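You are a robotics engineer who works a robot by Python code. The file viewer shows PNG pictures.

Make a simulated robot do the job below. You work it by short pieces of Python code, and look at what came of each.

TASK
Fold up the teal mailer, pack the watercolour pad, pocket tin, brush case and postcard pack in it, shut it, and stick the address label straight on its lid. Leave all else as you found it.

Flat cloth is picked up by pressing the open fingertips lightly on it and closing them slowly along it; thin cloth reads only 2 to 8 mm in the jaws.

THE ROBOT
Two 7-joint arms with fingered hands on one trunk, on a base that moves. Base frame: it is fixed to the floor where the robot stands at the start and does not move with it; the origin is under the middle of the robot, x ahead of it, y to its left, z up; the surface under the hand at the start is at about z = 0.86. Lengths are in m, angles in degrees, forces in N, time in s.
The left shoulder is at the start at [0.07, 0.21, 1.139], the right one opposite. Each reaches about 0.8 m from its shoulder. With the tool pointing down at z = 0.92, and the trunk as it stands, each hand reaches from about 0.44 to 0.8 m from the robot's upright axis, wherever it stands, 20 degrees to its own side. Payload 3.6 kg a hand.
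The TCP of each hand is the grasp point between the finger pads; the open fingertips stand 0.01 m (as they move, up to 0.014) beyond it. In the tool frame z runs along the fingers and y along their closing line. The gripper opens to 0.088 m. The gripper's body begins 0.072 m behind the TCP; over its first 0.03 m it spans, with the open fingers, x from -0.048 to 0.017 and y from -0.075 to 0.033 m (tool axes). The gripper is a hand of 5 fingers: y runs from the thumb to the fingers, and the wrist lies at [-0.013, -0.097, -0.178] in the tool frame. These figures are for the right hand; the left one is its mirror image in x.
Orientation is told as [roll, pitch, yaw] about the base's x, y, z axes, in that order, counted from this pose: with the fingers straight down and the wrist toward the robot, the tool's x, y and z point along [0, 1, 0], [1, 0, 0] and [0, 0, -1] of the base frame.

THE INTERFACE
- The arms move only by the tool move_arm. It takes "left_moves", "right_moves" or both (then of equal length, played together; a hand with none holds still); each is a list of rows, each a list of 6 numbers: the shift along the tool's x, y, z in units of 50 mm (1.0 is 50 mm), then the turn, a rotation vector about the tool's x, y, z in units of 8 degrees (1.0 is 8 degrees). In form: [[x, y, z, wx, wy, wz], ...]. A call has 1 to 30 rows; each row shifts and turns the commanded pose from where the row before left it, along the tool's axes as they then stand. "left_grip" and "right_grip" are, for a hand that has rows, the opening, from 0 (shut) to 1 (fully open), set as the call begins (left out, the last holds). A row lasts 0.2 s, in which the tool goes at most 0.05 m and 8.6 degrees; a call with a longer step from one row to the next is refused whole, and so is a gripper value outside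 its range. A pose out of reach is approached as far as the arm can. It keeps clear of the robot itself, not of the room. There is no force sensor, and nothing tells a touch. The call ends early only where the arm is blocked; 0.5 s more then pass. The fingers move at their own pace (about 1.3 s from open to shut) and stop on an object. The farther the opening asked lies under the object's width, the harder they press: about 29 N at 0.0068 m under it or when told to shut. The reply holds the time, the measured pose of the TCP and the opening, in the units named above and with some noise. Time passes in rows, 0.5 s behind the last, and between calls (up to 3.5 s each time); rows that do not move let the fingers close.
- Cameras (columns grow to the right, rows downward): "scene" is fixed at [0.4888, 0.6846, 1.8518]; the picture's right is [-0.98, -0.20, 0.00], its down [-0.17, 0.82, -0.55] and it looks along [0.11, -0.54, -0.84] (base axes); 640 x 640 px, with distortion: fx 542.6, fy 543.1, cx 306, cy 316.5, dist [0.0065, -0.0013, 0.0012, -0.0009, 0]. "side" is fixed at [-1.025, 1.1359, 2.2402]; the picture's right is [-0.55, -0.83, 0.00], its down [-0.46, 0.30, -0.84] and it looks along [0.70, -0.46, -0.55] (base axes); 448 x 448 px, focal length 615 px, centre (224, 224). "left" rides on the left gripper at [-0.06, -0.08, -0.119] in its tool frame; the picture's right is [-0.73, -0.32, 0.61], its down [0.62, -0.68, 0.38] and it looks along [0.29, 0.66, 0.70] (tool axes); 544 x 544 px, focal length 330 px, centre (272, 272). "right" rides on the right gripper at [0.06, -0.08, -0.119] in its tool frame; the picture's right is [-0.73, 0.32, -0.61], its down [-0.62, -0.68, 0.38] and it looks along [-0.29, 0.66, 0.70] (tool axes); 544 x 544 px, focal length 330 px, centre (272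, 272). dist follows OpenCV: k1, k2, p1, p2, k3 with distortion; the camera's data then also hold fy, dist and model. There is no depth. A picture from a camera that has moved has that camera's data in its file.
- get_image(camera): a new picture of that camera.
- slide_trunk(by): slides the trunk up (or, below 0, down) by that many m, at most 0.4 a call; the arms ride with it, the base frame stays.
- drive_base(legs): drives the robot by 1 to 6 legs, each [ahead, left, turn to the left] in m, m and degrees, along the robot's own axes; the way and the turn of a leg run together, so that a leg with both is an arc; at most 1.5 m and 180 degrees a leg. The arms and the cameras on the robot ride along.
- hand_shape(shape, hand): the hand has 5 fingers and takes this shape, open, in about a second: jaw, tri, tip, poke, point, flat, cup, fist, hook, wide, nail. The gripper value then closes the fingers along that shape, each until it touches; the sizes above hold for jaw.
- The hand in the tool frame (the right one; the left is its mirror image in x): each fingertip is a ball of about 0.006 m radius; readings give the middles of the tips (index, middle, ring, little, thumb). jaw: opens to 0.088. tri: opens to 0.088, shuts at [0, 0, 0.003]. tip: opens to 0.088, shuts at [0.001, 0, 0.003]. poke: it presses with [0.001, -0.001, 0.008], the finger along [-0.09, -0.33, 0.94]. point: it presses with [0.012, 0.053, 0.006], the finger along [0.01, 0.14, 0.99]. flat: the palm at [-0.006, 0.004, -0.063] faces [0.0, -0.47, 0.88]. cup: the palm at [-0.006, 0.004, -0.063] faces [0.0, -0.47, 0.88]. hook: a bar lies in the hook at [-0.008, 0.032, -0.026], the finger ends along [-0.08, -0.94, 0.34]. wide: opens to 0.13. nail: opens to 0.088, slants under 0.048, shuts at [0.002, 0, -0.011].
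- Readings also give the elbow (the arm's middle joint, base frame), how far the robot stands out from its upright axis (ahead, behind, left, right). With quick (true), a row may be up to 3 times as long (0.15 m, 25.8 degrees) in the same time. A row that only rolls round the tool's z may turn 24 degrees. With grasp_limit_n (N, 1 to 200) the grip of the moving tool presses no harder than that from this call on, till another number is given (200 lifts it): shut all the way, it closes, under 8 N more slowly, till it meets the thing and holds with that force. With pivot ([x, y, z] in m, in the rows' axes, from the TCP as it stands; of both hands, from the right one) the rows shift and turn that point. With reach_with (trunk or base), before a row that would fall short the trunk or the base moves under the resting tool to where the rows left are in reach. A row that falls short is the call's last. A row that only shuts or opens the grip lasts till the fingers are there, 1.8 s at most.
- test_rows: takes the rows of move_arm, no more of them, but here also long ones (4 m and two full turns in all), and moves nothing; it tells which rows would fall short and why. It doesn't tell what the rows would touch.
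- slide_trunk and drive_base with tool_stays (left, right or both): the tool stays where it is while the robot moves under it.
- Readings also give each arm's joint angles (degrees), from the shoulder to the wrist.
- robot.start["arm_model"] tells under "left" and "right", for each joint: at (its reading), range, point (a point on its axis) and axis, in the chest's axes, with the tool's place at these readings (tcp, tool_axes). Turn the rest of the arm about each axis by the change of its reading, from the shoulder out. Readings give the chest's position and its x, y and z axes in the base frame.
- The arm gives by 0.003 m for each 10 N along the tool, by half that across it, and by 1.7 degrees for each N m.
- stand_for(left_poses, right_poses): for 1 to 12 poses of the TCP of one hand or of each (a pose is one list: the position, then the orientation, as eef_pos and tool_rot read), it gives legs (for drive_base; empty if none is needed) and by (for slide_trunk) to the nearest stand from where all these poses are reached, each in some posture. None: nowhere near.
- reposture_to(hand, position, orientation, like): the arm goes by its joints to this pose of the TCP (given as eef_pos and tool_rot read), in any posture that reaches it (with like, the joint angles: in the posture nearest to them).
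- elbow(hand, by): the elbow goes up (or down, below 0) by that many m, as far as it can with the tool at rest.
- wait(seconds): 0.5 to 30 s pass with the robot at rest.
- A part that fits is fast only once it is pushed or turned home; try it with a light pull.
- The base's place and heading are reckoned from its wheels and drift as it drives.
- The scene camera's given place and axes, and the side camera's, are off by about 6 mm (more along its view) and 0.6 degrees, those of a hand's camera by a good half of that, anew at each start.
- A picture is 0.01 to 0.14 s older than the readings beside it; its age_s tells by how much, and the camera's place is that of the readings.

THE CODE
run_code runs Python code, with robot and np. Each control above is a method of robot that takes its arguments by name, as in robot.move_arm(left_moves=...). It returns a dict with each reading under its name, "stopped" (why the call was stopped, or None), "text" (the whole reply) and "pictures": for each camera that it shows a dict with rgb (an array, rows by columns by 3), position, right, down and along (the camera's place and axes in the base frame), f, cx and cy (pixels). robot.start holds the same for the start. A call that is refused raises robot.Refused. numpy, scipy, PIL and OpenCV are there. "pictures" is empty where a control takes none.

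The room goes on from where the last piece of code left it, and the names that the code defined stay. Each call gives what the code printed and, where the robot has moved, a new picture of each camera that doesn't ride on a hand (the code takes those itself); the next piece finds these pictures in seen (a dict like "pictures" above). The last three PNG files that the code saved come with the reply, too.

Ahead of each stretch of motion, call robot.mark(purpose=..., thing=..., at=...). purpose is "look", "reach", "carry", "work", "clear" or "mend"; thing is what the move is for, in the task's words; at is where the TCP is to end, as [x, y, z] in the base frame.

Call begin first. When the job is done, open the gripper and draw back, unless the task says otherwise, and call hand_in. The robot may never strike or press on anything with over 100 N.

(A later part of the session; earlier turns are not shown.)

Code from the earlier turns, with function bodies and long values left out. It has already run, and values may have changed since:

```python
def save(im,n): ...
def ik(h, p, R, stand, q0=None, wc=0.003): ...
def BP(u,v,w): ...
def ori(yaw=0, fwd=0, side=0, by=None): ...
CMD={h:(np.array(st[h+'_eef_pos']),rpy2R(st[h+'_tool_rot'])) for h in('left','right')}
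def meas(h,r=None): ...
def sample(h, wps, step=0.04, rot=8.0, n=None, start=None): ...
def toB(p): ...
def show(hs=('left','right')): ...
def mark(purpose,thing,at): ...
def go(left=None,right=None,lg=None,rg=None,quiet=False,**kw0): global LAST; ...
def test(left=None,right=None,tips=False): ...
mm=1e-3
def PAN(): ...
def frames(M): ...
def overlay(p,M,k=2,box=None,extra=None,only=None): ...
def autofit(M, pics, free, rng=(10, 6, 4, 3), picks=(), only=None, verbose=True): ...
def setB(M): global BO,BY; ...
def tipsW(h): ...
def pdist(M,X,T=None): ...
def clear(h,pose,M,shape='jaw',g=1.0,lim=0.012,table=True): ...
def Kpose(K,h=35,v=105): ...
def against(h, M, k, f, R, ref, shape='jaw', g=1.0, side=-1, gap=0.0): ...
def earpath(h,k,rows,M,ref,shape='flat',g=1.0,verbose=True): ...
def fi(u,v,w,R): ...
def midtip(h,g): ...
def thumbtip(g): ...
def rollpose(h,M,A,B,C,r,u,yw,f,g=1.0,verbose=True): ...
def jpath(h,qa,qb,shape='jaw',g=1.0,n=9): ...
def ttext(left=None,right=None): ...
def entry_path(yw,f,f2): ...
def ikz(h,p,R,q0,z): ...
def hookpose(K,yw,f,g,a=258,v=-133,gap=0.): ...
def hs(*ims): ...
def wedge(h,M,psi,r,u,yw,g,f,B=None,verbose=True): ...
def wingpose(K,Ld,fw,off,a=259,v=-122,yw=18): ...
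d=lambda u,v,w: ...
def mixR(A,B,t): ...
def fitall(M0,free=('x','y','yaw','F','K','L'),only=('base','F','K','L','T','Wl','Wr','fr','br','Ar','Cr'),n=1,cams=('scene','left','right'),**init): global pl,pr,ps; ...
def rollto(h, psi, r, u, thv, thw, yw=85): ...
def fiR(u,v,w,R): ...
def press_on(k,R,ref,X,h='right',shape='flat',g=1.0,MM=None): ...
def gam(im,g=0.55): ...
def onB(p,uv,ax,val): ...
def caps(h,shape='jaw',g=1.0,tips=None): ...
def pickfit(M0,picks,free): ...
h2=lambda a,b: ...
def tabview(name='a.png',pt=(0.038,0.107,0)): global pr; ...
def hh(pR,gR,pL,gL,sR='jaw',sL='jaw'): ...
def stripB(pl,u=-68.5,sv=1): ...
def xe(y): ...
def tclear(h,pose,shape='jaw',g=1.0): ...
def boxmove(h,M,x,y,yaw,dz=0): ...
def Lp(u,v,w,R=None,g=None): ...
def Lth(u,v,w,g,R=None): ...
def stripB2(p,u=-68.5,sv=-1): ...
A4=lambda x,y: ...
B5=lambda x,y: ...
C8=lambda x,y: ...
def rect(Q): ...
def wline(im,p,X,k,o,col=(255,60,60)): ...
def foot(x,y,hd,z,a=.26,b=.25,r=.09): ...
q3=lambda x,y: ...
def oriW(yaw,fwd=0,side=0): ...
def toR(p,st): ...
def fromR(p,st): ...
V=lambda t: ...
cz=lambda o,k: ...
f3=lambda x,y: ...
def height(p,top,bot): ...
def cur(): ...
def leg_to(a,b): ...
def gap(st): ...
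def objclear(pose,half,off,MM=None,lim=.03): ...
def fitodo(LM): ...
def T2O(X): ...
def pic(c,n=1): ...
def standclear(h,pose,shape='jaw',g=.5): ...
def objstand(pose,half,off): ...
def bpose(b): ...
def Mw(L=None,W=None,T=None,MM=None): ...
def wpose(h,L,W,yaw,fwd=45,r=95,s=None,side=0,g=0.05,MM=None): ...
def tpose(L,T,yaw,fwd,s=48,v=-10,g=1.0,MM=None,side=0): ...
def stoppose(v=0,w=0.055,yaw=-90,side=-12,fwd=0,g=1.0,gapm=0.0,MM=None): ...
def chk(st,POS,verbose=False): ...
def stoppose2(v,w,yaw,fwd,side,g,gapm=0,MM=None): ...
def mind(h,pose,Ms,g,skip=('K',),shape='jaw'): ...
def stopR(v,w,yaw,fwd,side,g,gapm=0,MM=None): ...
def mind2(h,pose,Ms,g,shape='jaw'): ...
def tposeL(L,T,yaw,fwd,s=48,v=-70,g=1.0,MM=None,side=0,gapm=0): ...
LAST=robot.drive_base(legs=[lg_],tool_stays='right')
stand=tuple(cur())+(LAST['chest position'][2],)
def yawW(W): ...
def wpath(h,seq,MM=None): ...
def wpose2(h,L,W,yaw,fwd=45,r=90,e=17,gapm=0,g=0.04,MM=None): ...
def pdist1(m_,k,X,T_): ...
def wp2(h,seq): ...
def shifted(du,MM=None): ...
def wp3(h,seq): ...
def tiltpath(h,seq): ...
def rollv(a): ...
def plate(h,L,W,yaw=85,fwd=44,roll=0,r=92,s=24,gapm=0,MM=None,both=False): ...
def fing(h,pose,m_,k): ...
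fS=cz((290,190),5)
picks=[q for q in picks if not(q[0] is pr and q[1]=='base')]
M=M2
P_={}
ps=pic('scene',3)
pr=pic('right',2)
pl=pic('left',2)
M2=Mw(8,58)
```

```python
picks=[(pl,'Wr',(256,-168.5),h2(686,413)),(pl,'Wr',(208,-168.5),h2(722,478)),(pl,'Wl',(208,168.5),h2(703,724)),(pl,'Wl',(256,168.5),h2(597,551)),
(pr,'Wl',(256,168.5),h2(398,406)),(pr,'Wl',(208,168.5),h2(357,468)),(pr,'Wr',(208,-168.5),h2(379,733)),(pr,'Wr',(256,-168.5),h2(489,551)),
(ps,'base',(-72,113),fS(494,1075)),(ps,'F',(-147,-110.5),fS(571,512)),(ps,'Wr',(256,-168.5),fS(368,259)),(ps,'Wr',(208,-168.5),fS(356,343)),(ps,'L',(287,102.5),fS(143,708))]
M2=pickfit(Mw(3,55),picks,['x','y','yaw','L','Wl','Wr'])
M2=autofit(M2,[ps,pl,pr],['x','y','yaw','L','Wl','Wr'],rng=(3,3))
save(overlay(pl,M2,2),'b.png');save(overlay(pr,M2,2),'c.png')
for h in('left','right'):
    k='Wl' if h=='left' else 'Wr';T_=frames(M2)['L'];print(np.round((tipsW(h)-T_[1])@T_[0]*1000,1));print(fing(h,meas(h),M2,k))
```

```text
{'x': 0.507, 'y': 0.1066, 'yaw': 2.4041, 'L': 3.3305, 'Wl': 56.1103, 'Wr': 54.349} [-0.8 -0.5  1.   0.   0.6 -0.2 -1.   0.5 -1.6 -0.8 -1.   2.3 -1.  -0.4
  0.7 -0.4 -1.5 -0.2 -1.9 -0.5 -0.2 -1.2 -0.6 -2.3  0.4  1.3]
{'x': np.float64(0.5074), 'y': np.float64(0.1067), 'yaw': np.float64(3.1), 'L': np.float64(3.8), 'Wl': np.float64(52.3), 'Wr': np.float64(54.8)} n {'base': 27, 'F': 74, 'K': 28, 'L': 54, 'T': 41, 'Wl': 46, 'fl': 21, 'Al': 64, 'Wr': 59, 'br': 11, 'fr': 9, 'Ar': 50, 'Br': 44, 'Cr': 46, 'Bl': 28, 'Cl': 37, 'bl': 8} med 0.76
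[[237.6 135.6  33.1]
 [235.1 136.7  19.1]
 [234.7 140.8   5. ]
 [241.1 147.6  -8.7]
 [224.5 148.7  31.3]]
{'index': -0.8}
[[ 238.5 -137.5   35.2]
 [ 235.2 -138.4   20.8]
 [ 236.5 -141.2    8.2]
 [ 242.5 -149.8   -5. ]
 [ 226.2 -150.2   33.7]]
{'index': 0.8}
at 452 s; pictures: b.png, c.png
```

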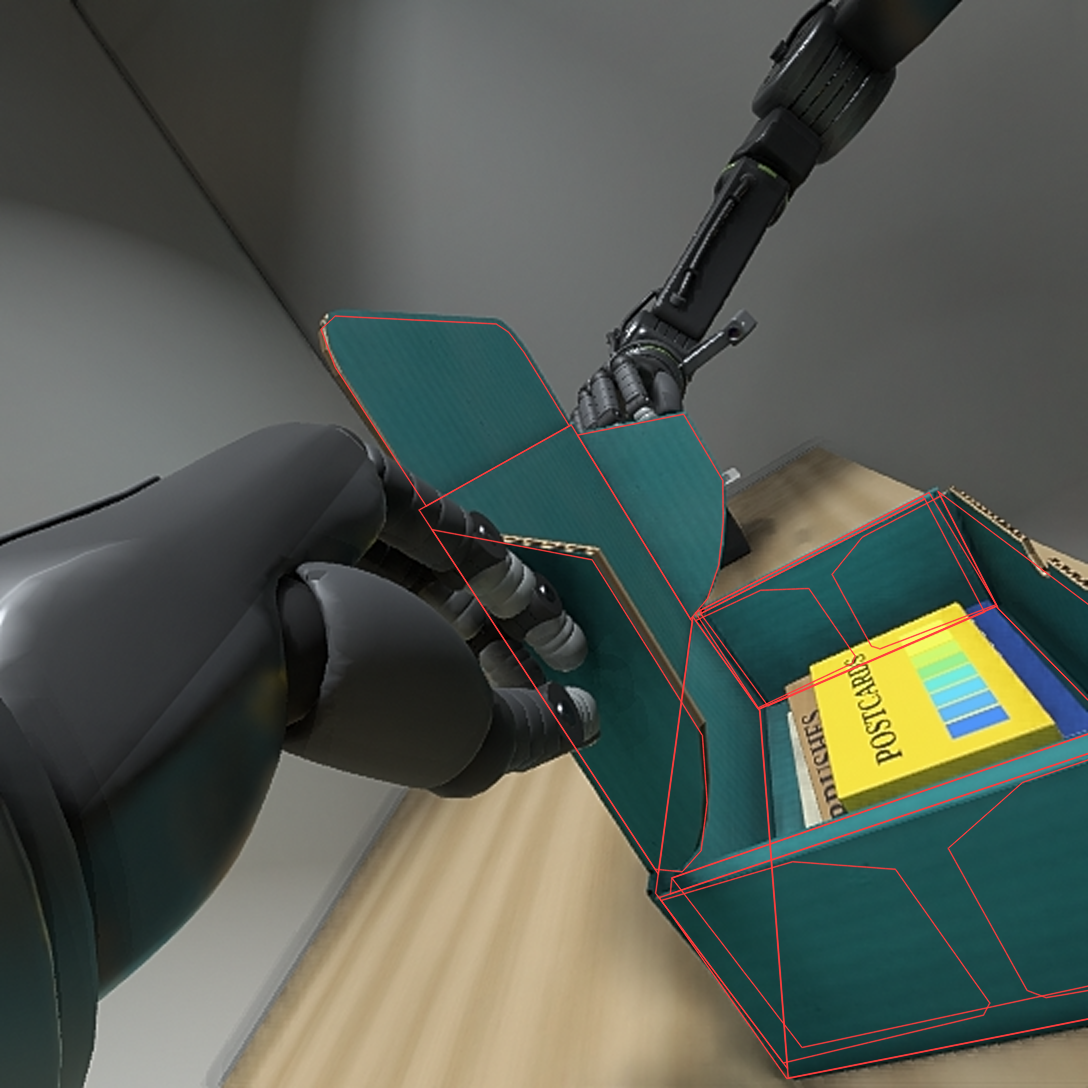

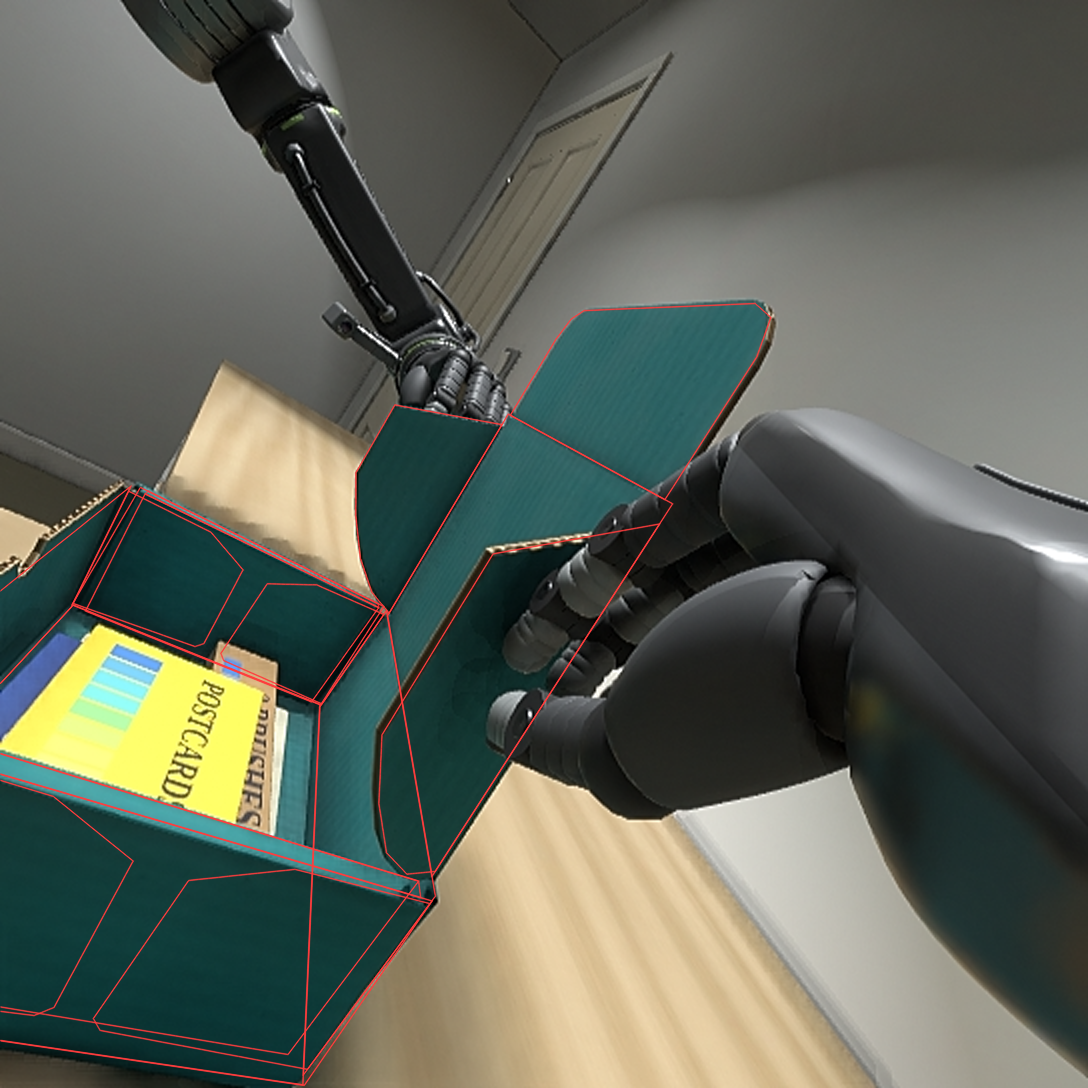

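```python
M=M2;M['T']=0;M['yaw']=2.8;setB(M)
P_={}
for h in('left','right'):
    sg=1 if h=='left' else -1;p0,R_0=CMD[h];o=[]
    def pl_(W,gapm=0,L=4.5): return plate(h,L,W,83,44,-10,r=90,s=23*np.sin(np.radians(W))-7*np.cos(np.radians(W)),gapm=gapm)
    a=pl_(53,0.003);o=[(p0+d(0.007,sg*0.001,0),a[1]),a]+[pl_(W) for W in(62,74,86,98)]
    b=o[-1];o+=[(b[0]+d(0,-sg*0.003,0),b[1]),(b[0]+d(0,-sg*0.006,0),b[1])]
    P_[h]=o
for b in P_['right']: print(np.round(toB(b[0])*1000))
print(fing('right',P_['right'][-3],Mw(4.5,98),'Wr'),fing('right',P_['right'][-1],Mw(4.5,98),'L'))
if test(P_['left'],P_['right']):
    mark('work','mailer lid wings',P_['right'][-1][0])
    go(P_['left'],P_['right'])
ps=pic('scene',3);pr=pic('right',2);pl=pic('left',2);M2=Mw(4.5,108)
save(overlay(ps,M2,5,(290,190,450,440)),'a.png');save(overlay(pl,M2,2),'b.png');save(overlay(pr,M2,2),'c.png')
for h in('left','right'):
    T_=frames(M2)['L'];print(np.round((tipsW(h)-T_[1])@T_[0]*1000,1));print(np.round((tipsW(h)-meas(h)[0])@meas(h)[1]*1000,1))
```

```text
[  48. -146.  159.]
[  60. -134.  159.]
[  57. -128.  159.]
[  54. -124.  159.]
[  51. -119.  159.]
[  50. -114.  159.]
[  50. -111.  159.]
[  50. -108.  159.]
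{'indexP': 7.9, 'index': -0.1, 'middleP': 7.0, 'middle': -0.3, 'ring': 2.7} {'middleP': 1.2, 'middle': 0.0, 'ring': -2.4}
left B [ 51.  111.8 159.8] err mm [0.9 3.3 1. ] deg [-0.2 -0.1  0. ] w 0.0019 q [86, 41, -117, 56, 13, 71, 75]
right B [  50.2 -114.5  161.8] err mm [ 0.1 -6.   3. ] deg [ 0.1 -0.  -0.5] w 0.0029 q [84, 37, -110, 71, 11, 49, 77]
t 454.0 chest [-0.0107, 0.0119, 1.2402] stopped None
[[236.9 106.   23.8]
 [233.6 108.8  10.5]
 [233.9 108.9  -4.6]
 [239.6 115.8 -18.5]
 [224.8 116.5  22.2]]
[[-5.4  5.2  2. ]
 [ 8.5  4.2  1.5]
 [23.1  7.9  0.1]
 [36.2 10.  -9.8]
 [ 0.  -9.9  3.3]]
[[ 237.8 -109.4   24.2]
 [ 235.4 -112.5   10.8]
 [ 237.  -110.2   -3.6]
 [ 242.3 -118.7  -17.1]
 [ 227.8 -119.2   22.3]]
[[  4.9   4.    2.3]
 [ -9.    3.4   1. ]
 [-22.3   9.7   0.5]
 [-35.3  10.4 -10.2]
 [ -0.4  -9.1   2.6]]
at 454 s; pictures: scene, side, a.png, b.png, c.png
```

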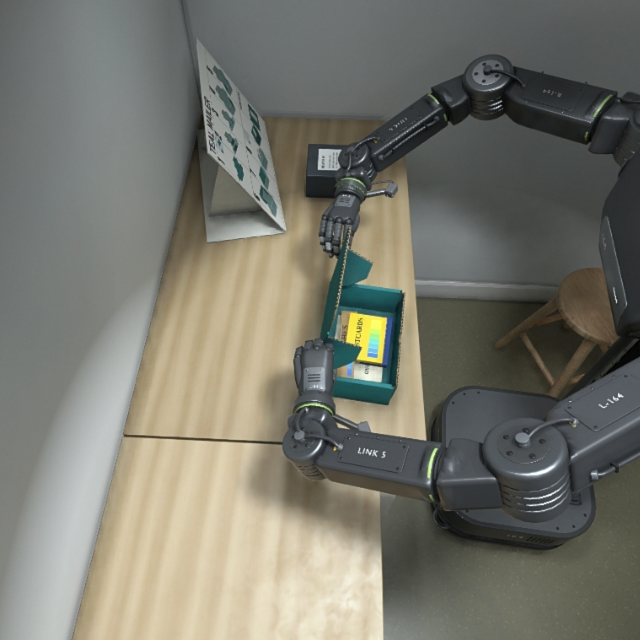

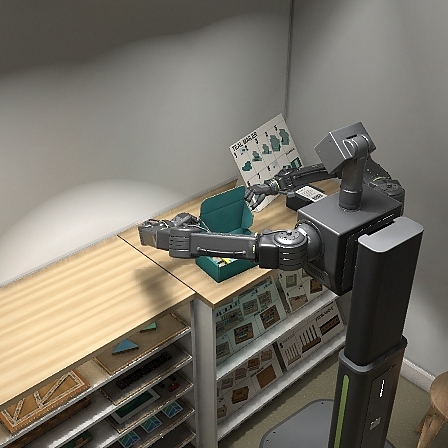

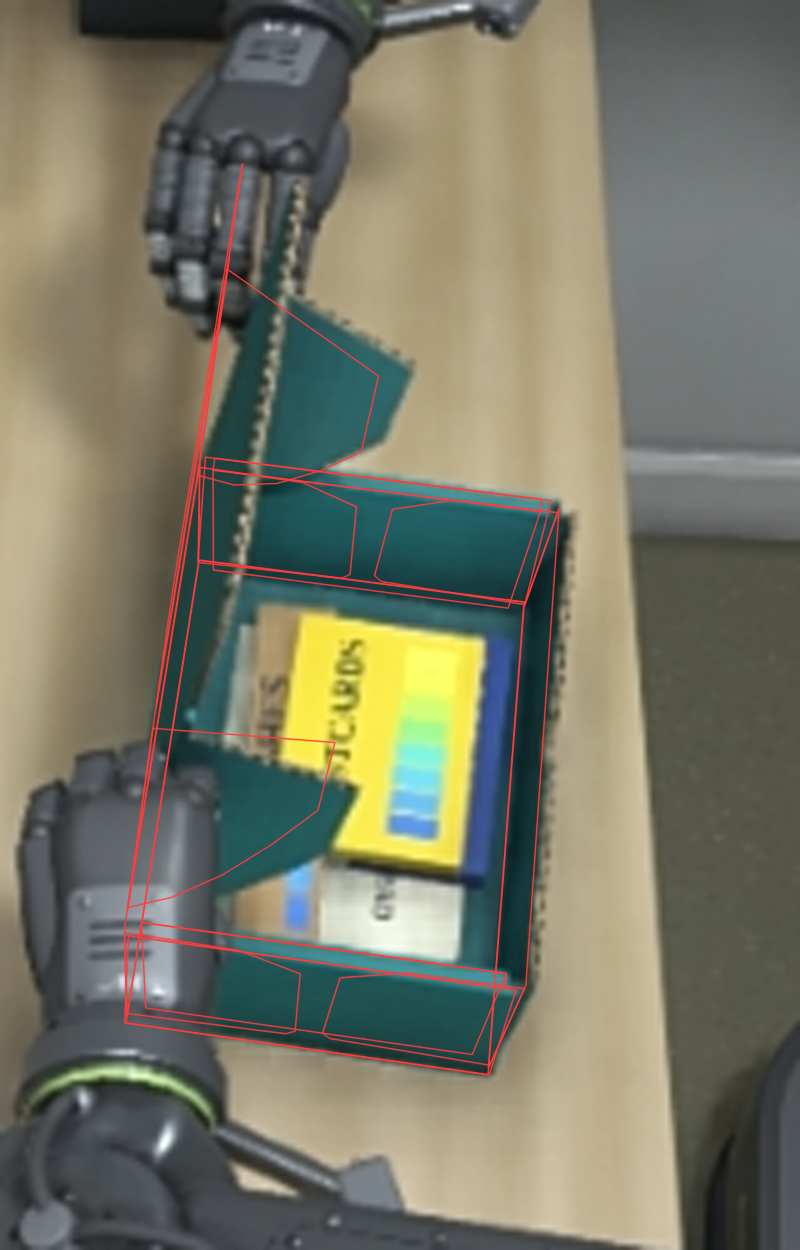

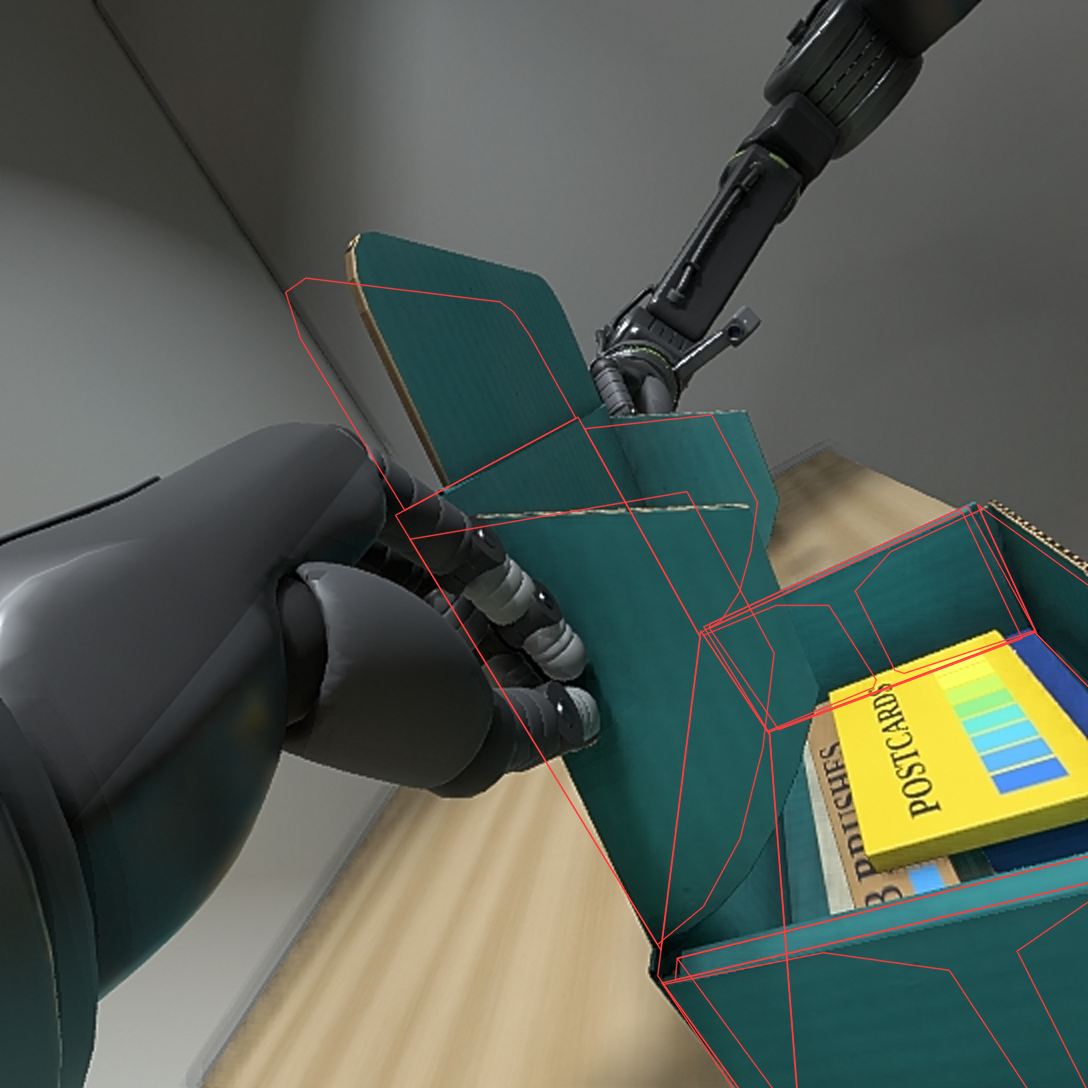

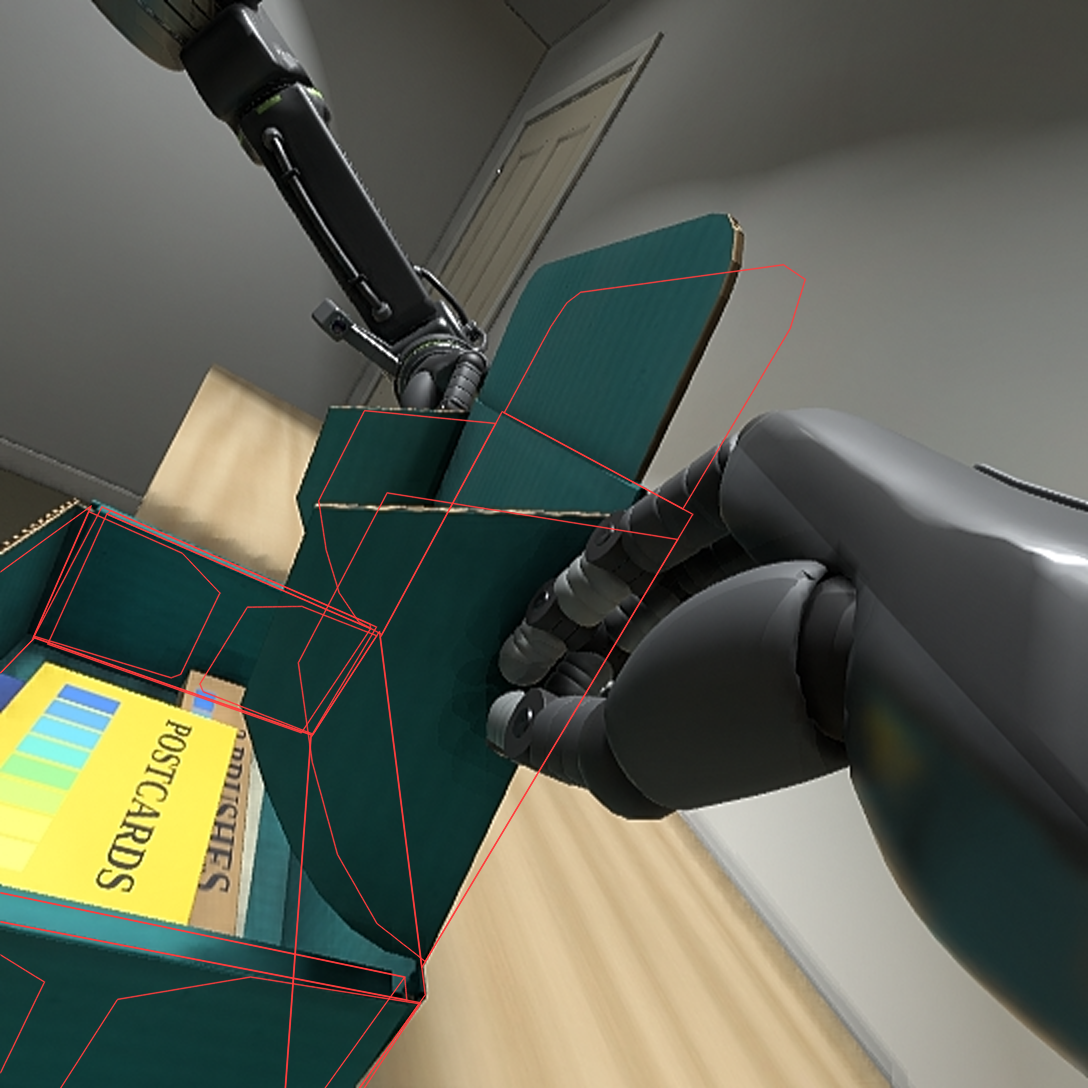

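```python
picks=[(pl,'Wr',(256,-168.5),h2(746,412)),(pl,'Wr',(208,-168.5),h2(778,497)),(pl,'Wl',(208,168.5),h2(818,688)),(pl,'Wl',(256,168.5),h2(749,507)),
(pr,'Wl',(256,168.5),h2(329,407)),(pr,'Wl',(208,168.5),h2(297,497)),(pr,'Wr',(208,-168.5),h2(243,697)),(pr,'Wr',(256,-168.5),h2(315,505)),
(ps,'base',(-72,113),fS(492,1075)),(ps,'F',(-147,-110.5),fS(571,514)),(ps,'Wr',(256,-168.5),fS(414,367)),(ps,'Wr',(208,-168.5),fS(384,440)),(ps,'L',(287,102.5),fS(190,715)),(ps,'Wl',(256,168.5),fS(358,790))]
M2=pickfit(Mw(12,98),picks,['x','y','yaw','L','Wl','Wr'])
M2=autofit(M2,[ps,pl,pr],['x','y','yaw','L','Wl','Wr'],rng=(3,3))
M=M2;setB(M)
for h in('left','right'):
    T_=frames(M)['L'];print(np.round((tipsW(h)-T_[1])@T_[0]*1000,1))
def clamp_path(h,seq,rloc=100):
    sg=1 if h=='left' else -1;T0=frames(M)['L'];p0,R_0=CMD[h];loc=np.array([147+rloc,sg*102.5,0])*mm;piv=T0[0]@loc+T0[1];o=[]
    for L,du,rl in seq:
        T1=frames(Mw(L,MM=shifted(du)))['L'];Q=rollv(rl);o.append((T1[0]@loc+T1[1]+Q@(p0-piv),Q@R_0))
    return o
L0=M['L']
for fr in(0.7,1.0):
    seq=[(L,du,(L-L0)*fr) for L,du in [(19,0),(26,0),(33,1),(40,5),(46,10),(51,15)]]
    Lw=clamp_path('left',seq);Rw=clamp_path('right',seq);print(fr,test(Lw,Rw))
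    m_=Mw(51,MM=shifted(15));print(clear('left',Lw[-1],m_,'jaw',.04,.03),'|',clear('right',Rw[-1],m_,'jaw',.04,.03))
    print([round(ik(h,*p_,stand,LAST[h+'_joint angles'])[2]) for h,p_ in(('left',Lw[-1]),('right',Rw[-1]))])
```

```text
{'x': 0.5072, 'y': 0.1055, 'yaw': 2.2314, 'L': 10.0739, 'Wl': 95.5175, 'Wr': 98.4066} [-0.5 -1.1  1.   1.1  1.4  0.3 -0.9 -0.6  1.5  0.1  0.3  1.  -0.5  0.2
  0.2 -0.3 -1.3 -0.6 -1.8 -1.3  0.1  0.3  0.1  0.3  0.5  1.   1.2 -0.1]
{'x': np.float64(0.5074), 'y': np.float64(0.1068), 'yaw': np.float64(2.6), 'L': np.float64(10.7), 'Wl': np.float64(100.1), 'Wr': np.float64(97.0)} n {'base': 15, 'F': 60, 'K': 23, 'L': 57, 'T': 29, 'Wl': 42, 'fl': 12, 'Al': 42, 'Bl': 15, 'Cl': 15, 'Wr': 57, 'fr': 15, 'Ar': 28, 'Br': 31, 'Cr': 32, 'br': 4} med 0.67
[[239.  106.   14.3]
 [234.3 108.8   1.5]
 [233.  109.  -13.6]
 [237.1 116.  -28. ]
 [226.8 116.5  14.1]]
[[ 239.9 -109.4   14. ]
 [ 236.  -112.5    1. ]
 [ 236.  -110.   -13.6]
 [ 239.9 -118.6  -27.5]
 [ 229.7 -119.2   13.2]]
0.7 True
L:middle -6, T:indexP 10, Wl:middle -7 | L:middle -6, T:indexP 10, Wr:middle -7
[21, 40]
1.0 True
L:middle -6, T:indexP 11, Wl:middle -7 | L:middle -7, T:indexP 11, Wr:index -7
[22, 41]
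at 454 s; pictures: scene, side
```

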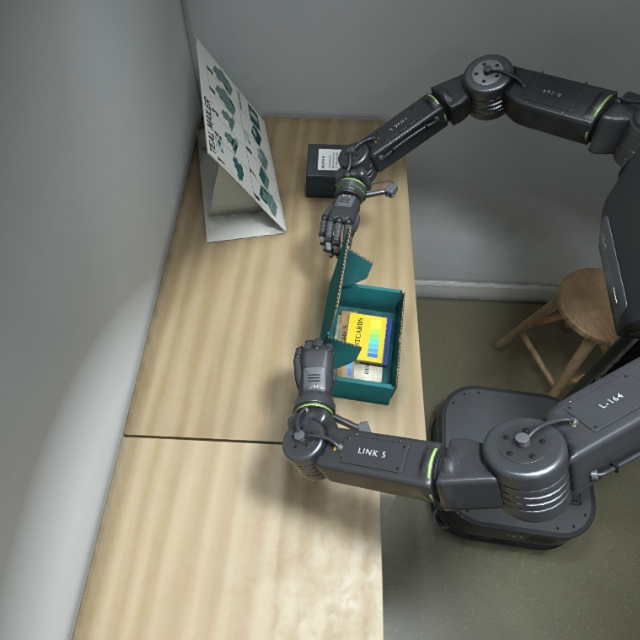

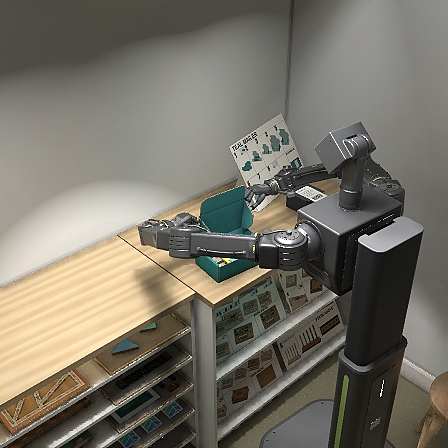

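```python
seq=[(L,du,(L-L0)*0.95) for L,du in [(17,0),(24,0),(31,1),(38,4),(44,8),(50,12),(55,15)]]
Lw=clamp_path('left',seq);Rw=clamp_path('right',seq)
mark('work','mailer lid',Rw[-1][0])
if test(Lw,Rw): go(Lw,Rw)
ps=pic('scene',3);pr=pic('right',2);pl=pic('left',2);M2=Mw(55,MM=shifted(15))
save(overlay(ps,M2,5,(290,190,450,440)),'a.png');save(overlay(pl,M2,2),'b.png');save(overlay(pr,M2,2),'c.png')
```

```text
left B [ 11.3 115.7 119.4] err mm [-0.6  7.2  2.1] deg [-0.3  0.3  0.3] w 0.0028 q [73, 55, -104, 77, 11, 59, 26]
right B [  10.1 -115.9  119.8] err mm [-2.3 -7.4  2.1] deg [ 0.3  0.1 -0.2] w 0.0028 q [66, 48, -94, 89, 7, 37, 27]
t 456.2 chest [-0.0118, 0.0113, 1.2389] stopped None
at 456 s; pictures: scene, side, a.png, b.png, c.png
```

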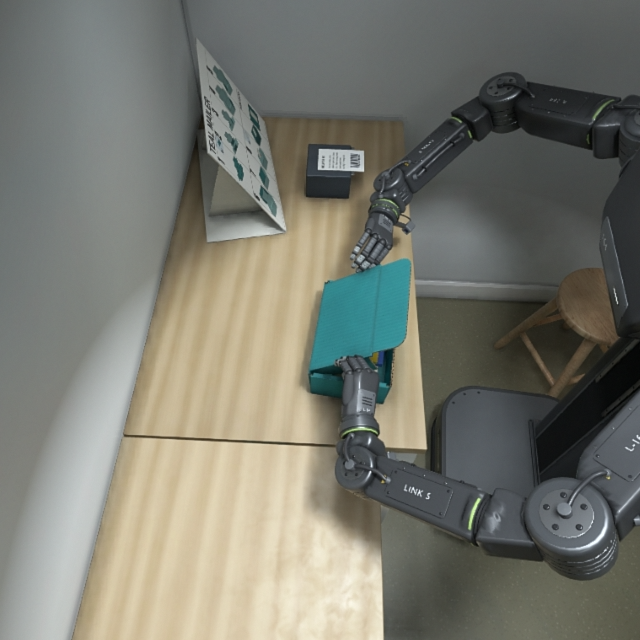

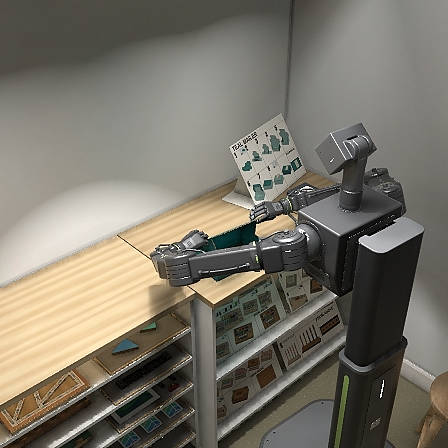

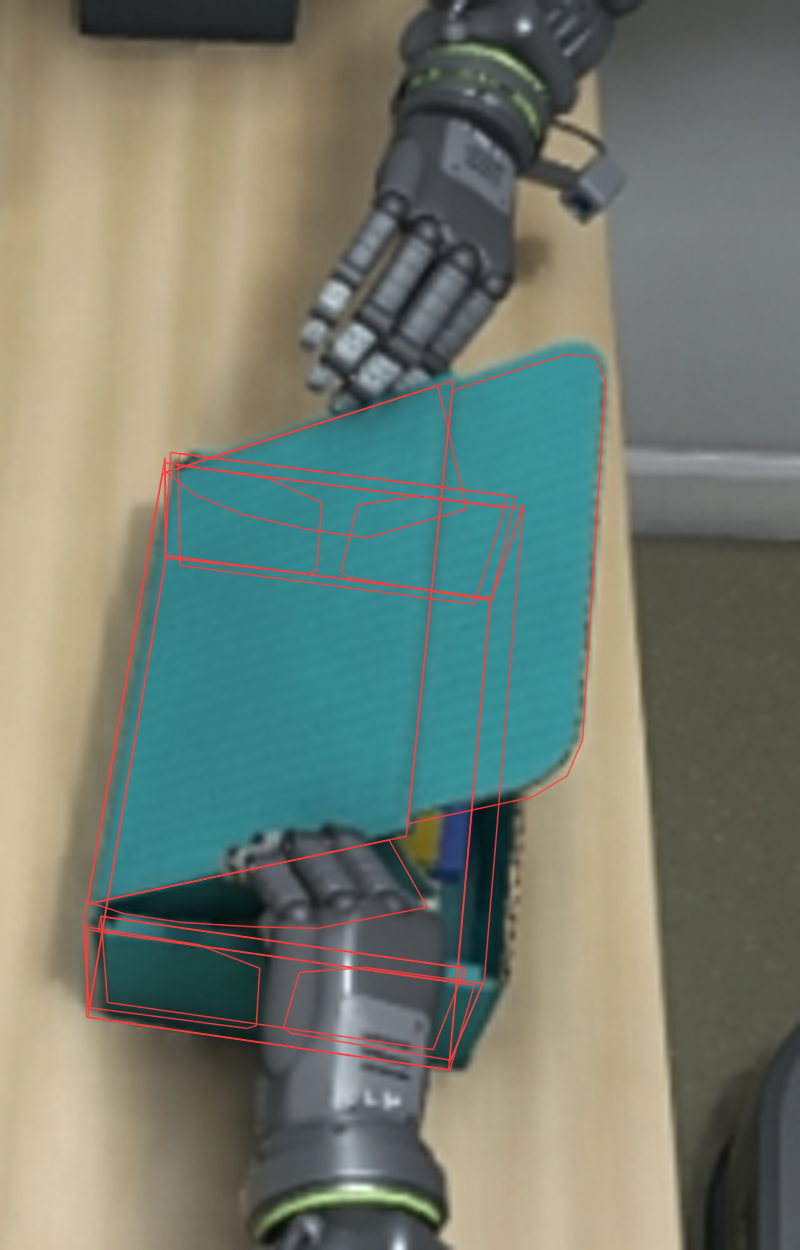

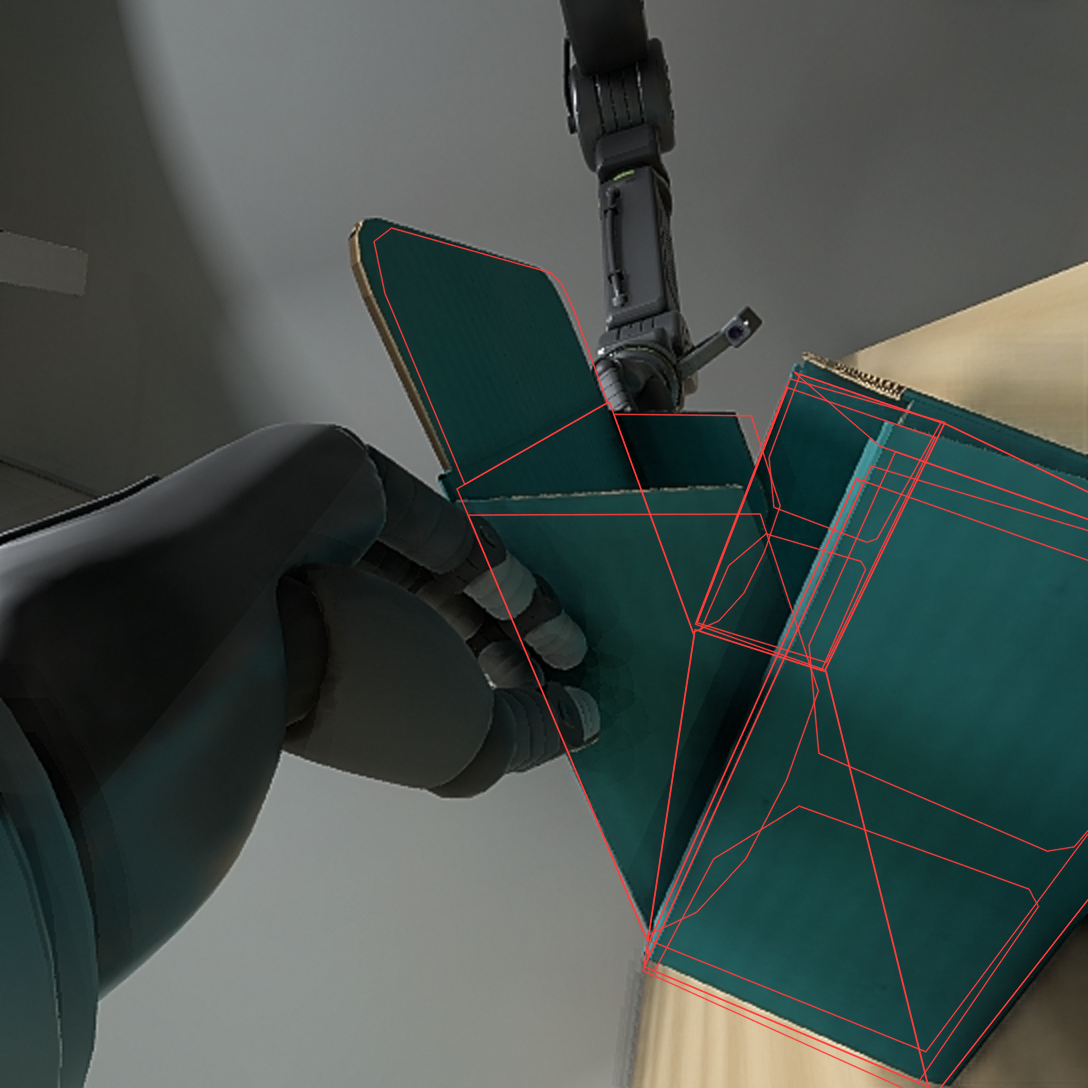

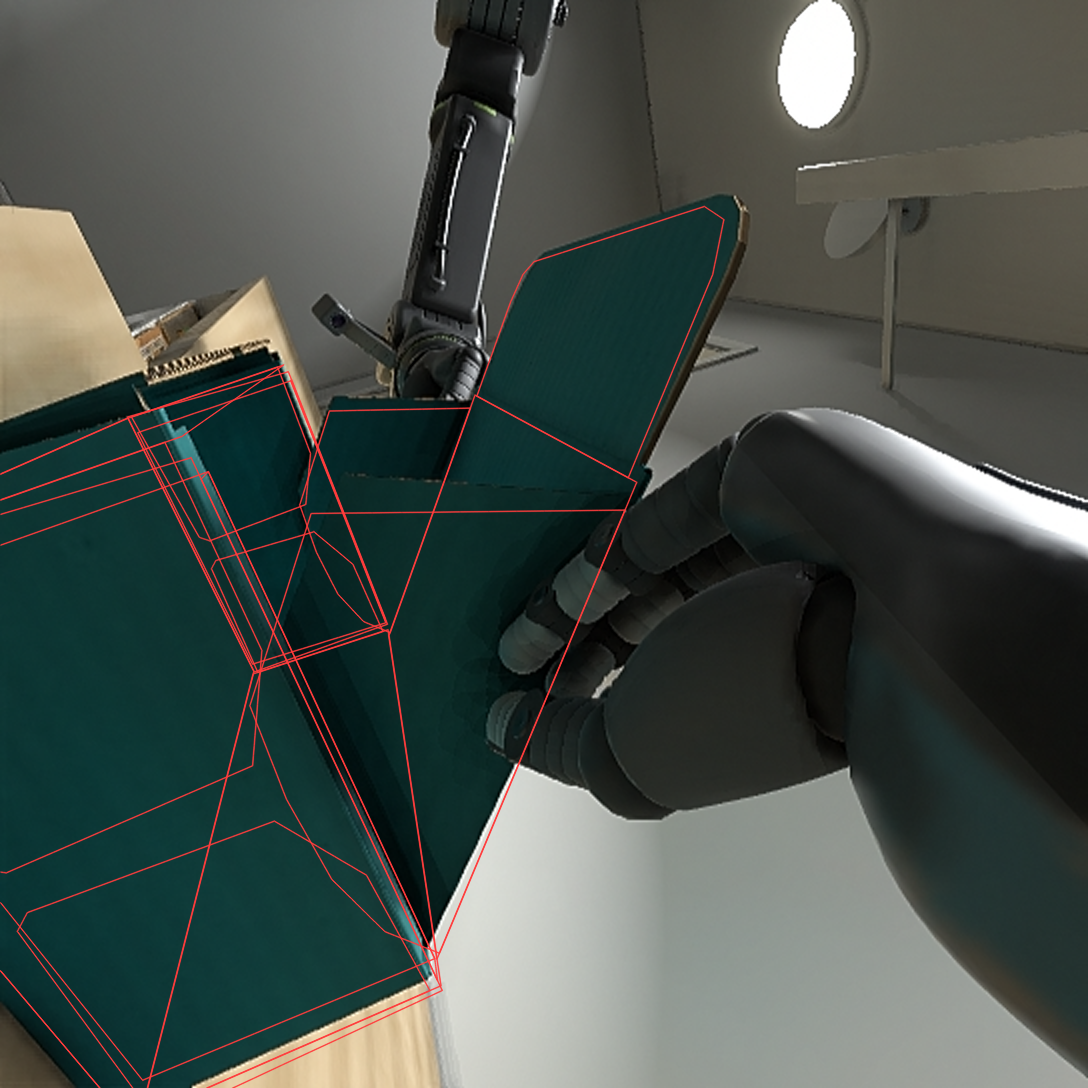

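```python
M2=autofit(Mw(53,92,MM=shifted(11)),[ps,pl,pr],['x','y','yaw','L','Wl','Wr'],rng=(4,3,3))
M=M2;setB(M)
pL,RL_=CMD['left'];pR,RR_=CMD['right']
La=[(pL+d(0,0.008,0),RL_),(pL+d(0,0.017,0),RL_),(pL+d(0,0.032,0.002),RL_)]
Ra=[(pR+d(0,-0.008,0),RR_),(pR+d(0,-0.017,0),RR_),(pR+d(0,-0.032,0.002),RR_)]
Lb=sample('left',[(BP(-0.01,0.168,0.17),mixR(RL_,ori(-45,20),0.55)),(BP(-0.02,0.165,0.235),ori(-45,20))],start=La[-1])
Rb=sample('right',[(BP(0.04,-0.165,0.125),mixR(RR_,ori(65,12,10),0.5)),(BP(0.085,-0.155,0.12),ori(65,12,10))],start=Ra[-1],n=len(Lb))
for a,b in zip(Lb,Rb): print(np.round(toB(a[0])*1000),mind('left',a,[Mw(30,88),Mw(53,88)],1,skip=()),np.round(toB(b[0])*1000),mind('right',b,[Mw(30,88),Mw(53,88)],.6,skip=()),standclear('right',b))
if test(La+Lb,Ra+Rb):
    mark('clear','mailer lid',Ra[-1][0])
    go(La,Ra,quiet=True)
    mark('reach','mailer tuck flap',Lb[-1][0])
    go(Lb,Rb,lg=0.66,rg=0.4)
ps=pic('scene',3);pr=pic('right',2);pl=pic('left',2);M2=Mw(50,88)
save(overlay(ps,M2,5,(290,190,450,440)),'a.png');save(overlay(pl,M2,2),'b.png');save(overlay(pr,M2,2),'c.png')
```

```text
{'x': np.float64(0.517), 'y': np.float64(0.1072), 'yaw': np.float64(2.6), 'L': np.float64(53.1), 'Wl': np.float64(97.3), 'Wr': np.float64(118.8)} n {'base': 36, 'F': 52, 'K': 36, 'L': 44, 'T': 67, 'Wl': 11, 'bl': 6, 'fl': 20, 'Al': 50, 'Wr': 11, 'br': 2, 'Ar': 10, 'Br': 2, 'fr': 9, 'Cr': 2, 'Bl': 6, 'Cl': 5} med 1.0
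[ -1. 147. 131.] (np.float64(-0.0031926716464720454), 'Wl:index') [  12. -147.  121.] (np.float64(0.0093514483152053), 'Wr:index') stand:wrist 235
[ -3. 153. 142.] (np.float64(0.0019444912234531098), 'Wl:index') [  21. -153.  122.] (np.float64(0.014673142564620144), 'Wr:index') stand:thumb 228
[ -6. 159. 154.] (np.float64(0.008615764722839628), 'Wl:index') [  31. -159.  124.] (np.float64(0.020157692961423612), 'Wr:index') stand:thumb 220
[ -9. 166. 165.] (np.float64(0.01606199906477928), 'Wl:index') [  40. -165.  125.] (np.float64(0.02582061279360265), 'Wr:index') stand:thumb 212
[-12. 167. 181.] (np.float64(0.01851553947669437), 'L:index') [  51. -162.  124.] (np.float64(0.024276104481964468), 'L:index') stand:littleP 205
[-14. 167. 199.] (np.float64(0.022558396123469847), 'T:index') [  62. -160.  122.] (np.float64(0.02663011089594551), 'L:index') stand:littleP 192
[-17. 166. 217.] (np.float64(0.02674944548786746), 'T:index') [  74. -157.  121.] (np.float64(0.03196860687940913), 'L:index') stand:littleP 179
[-20. 165. 235.] (np.float64(0.03285817705918366), 'T:index') [  85. -155.  120.] (np.float64(0.03901756020509178), 'Wr:index') stand:littleP 167
left B [-19.4 163.9 234.8] err mm [ 0.6 -1.1 -0.2] deg [0.3 0.2 0. ] w 0.0811 q [137, 66, -148, 114, -50, 17, 147]
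right B [  83.9 -155.5  122.1] err mm [-1.1 -0.5  2.1] deg [0.2 0.3 0.1] w 0.053 q [99, 27, -132, 65, -2, 40, 104]
t 459.7 chest [-0.0113, 0.0112, 1.2384] stopped None
at 460 s; pictures: scene, side, a.png, b.png, c.png
```

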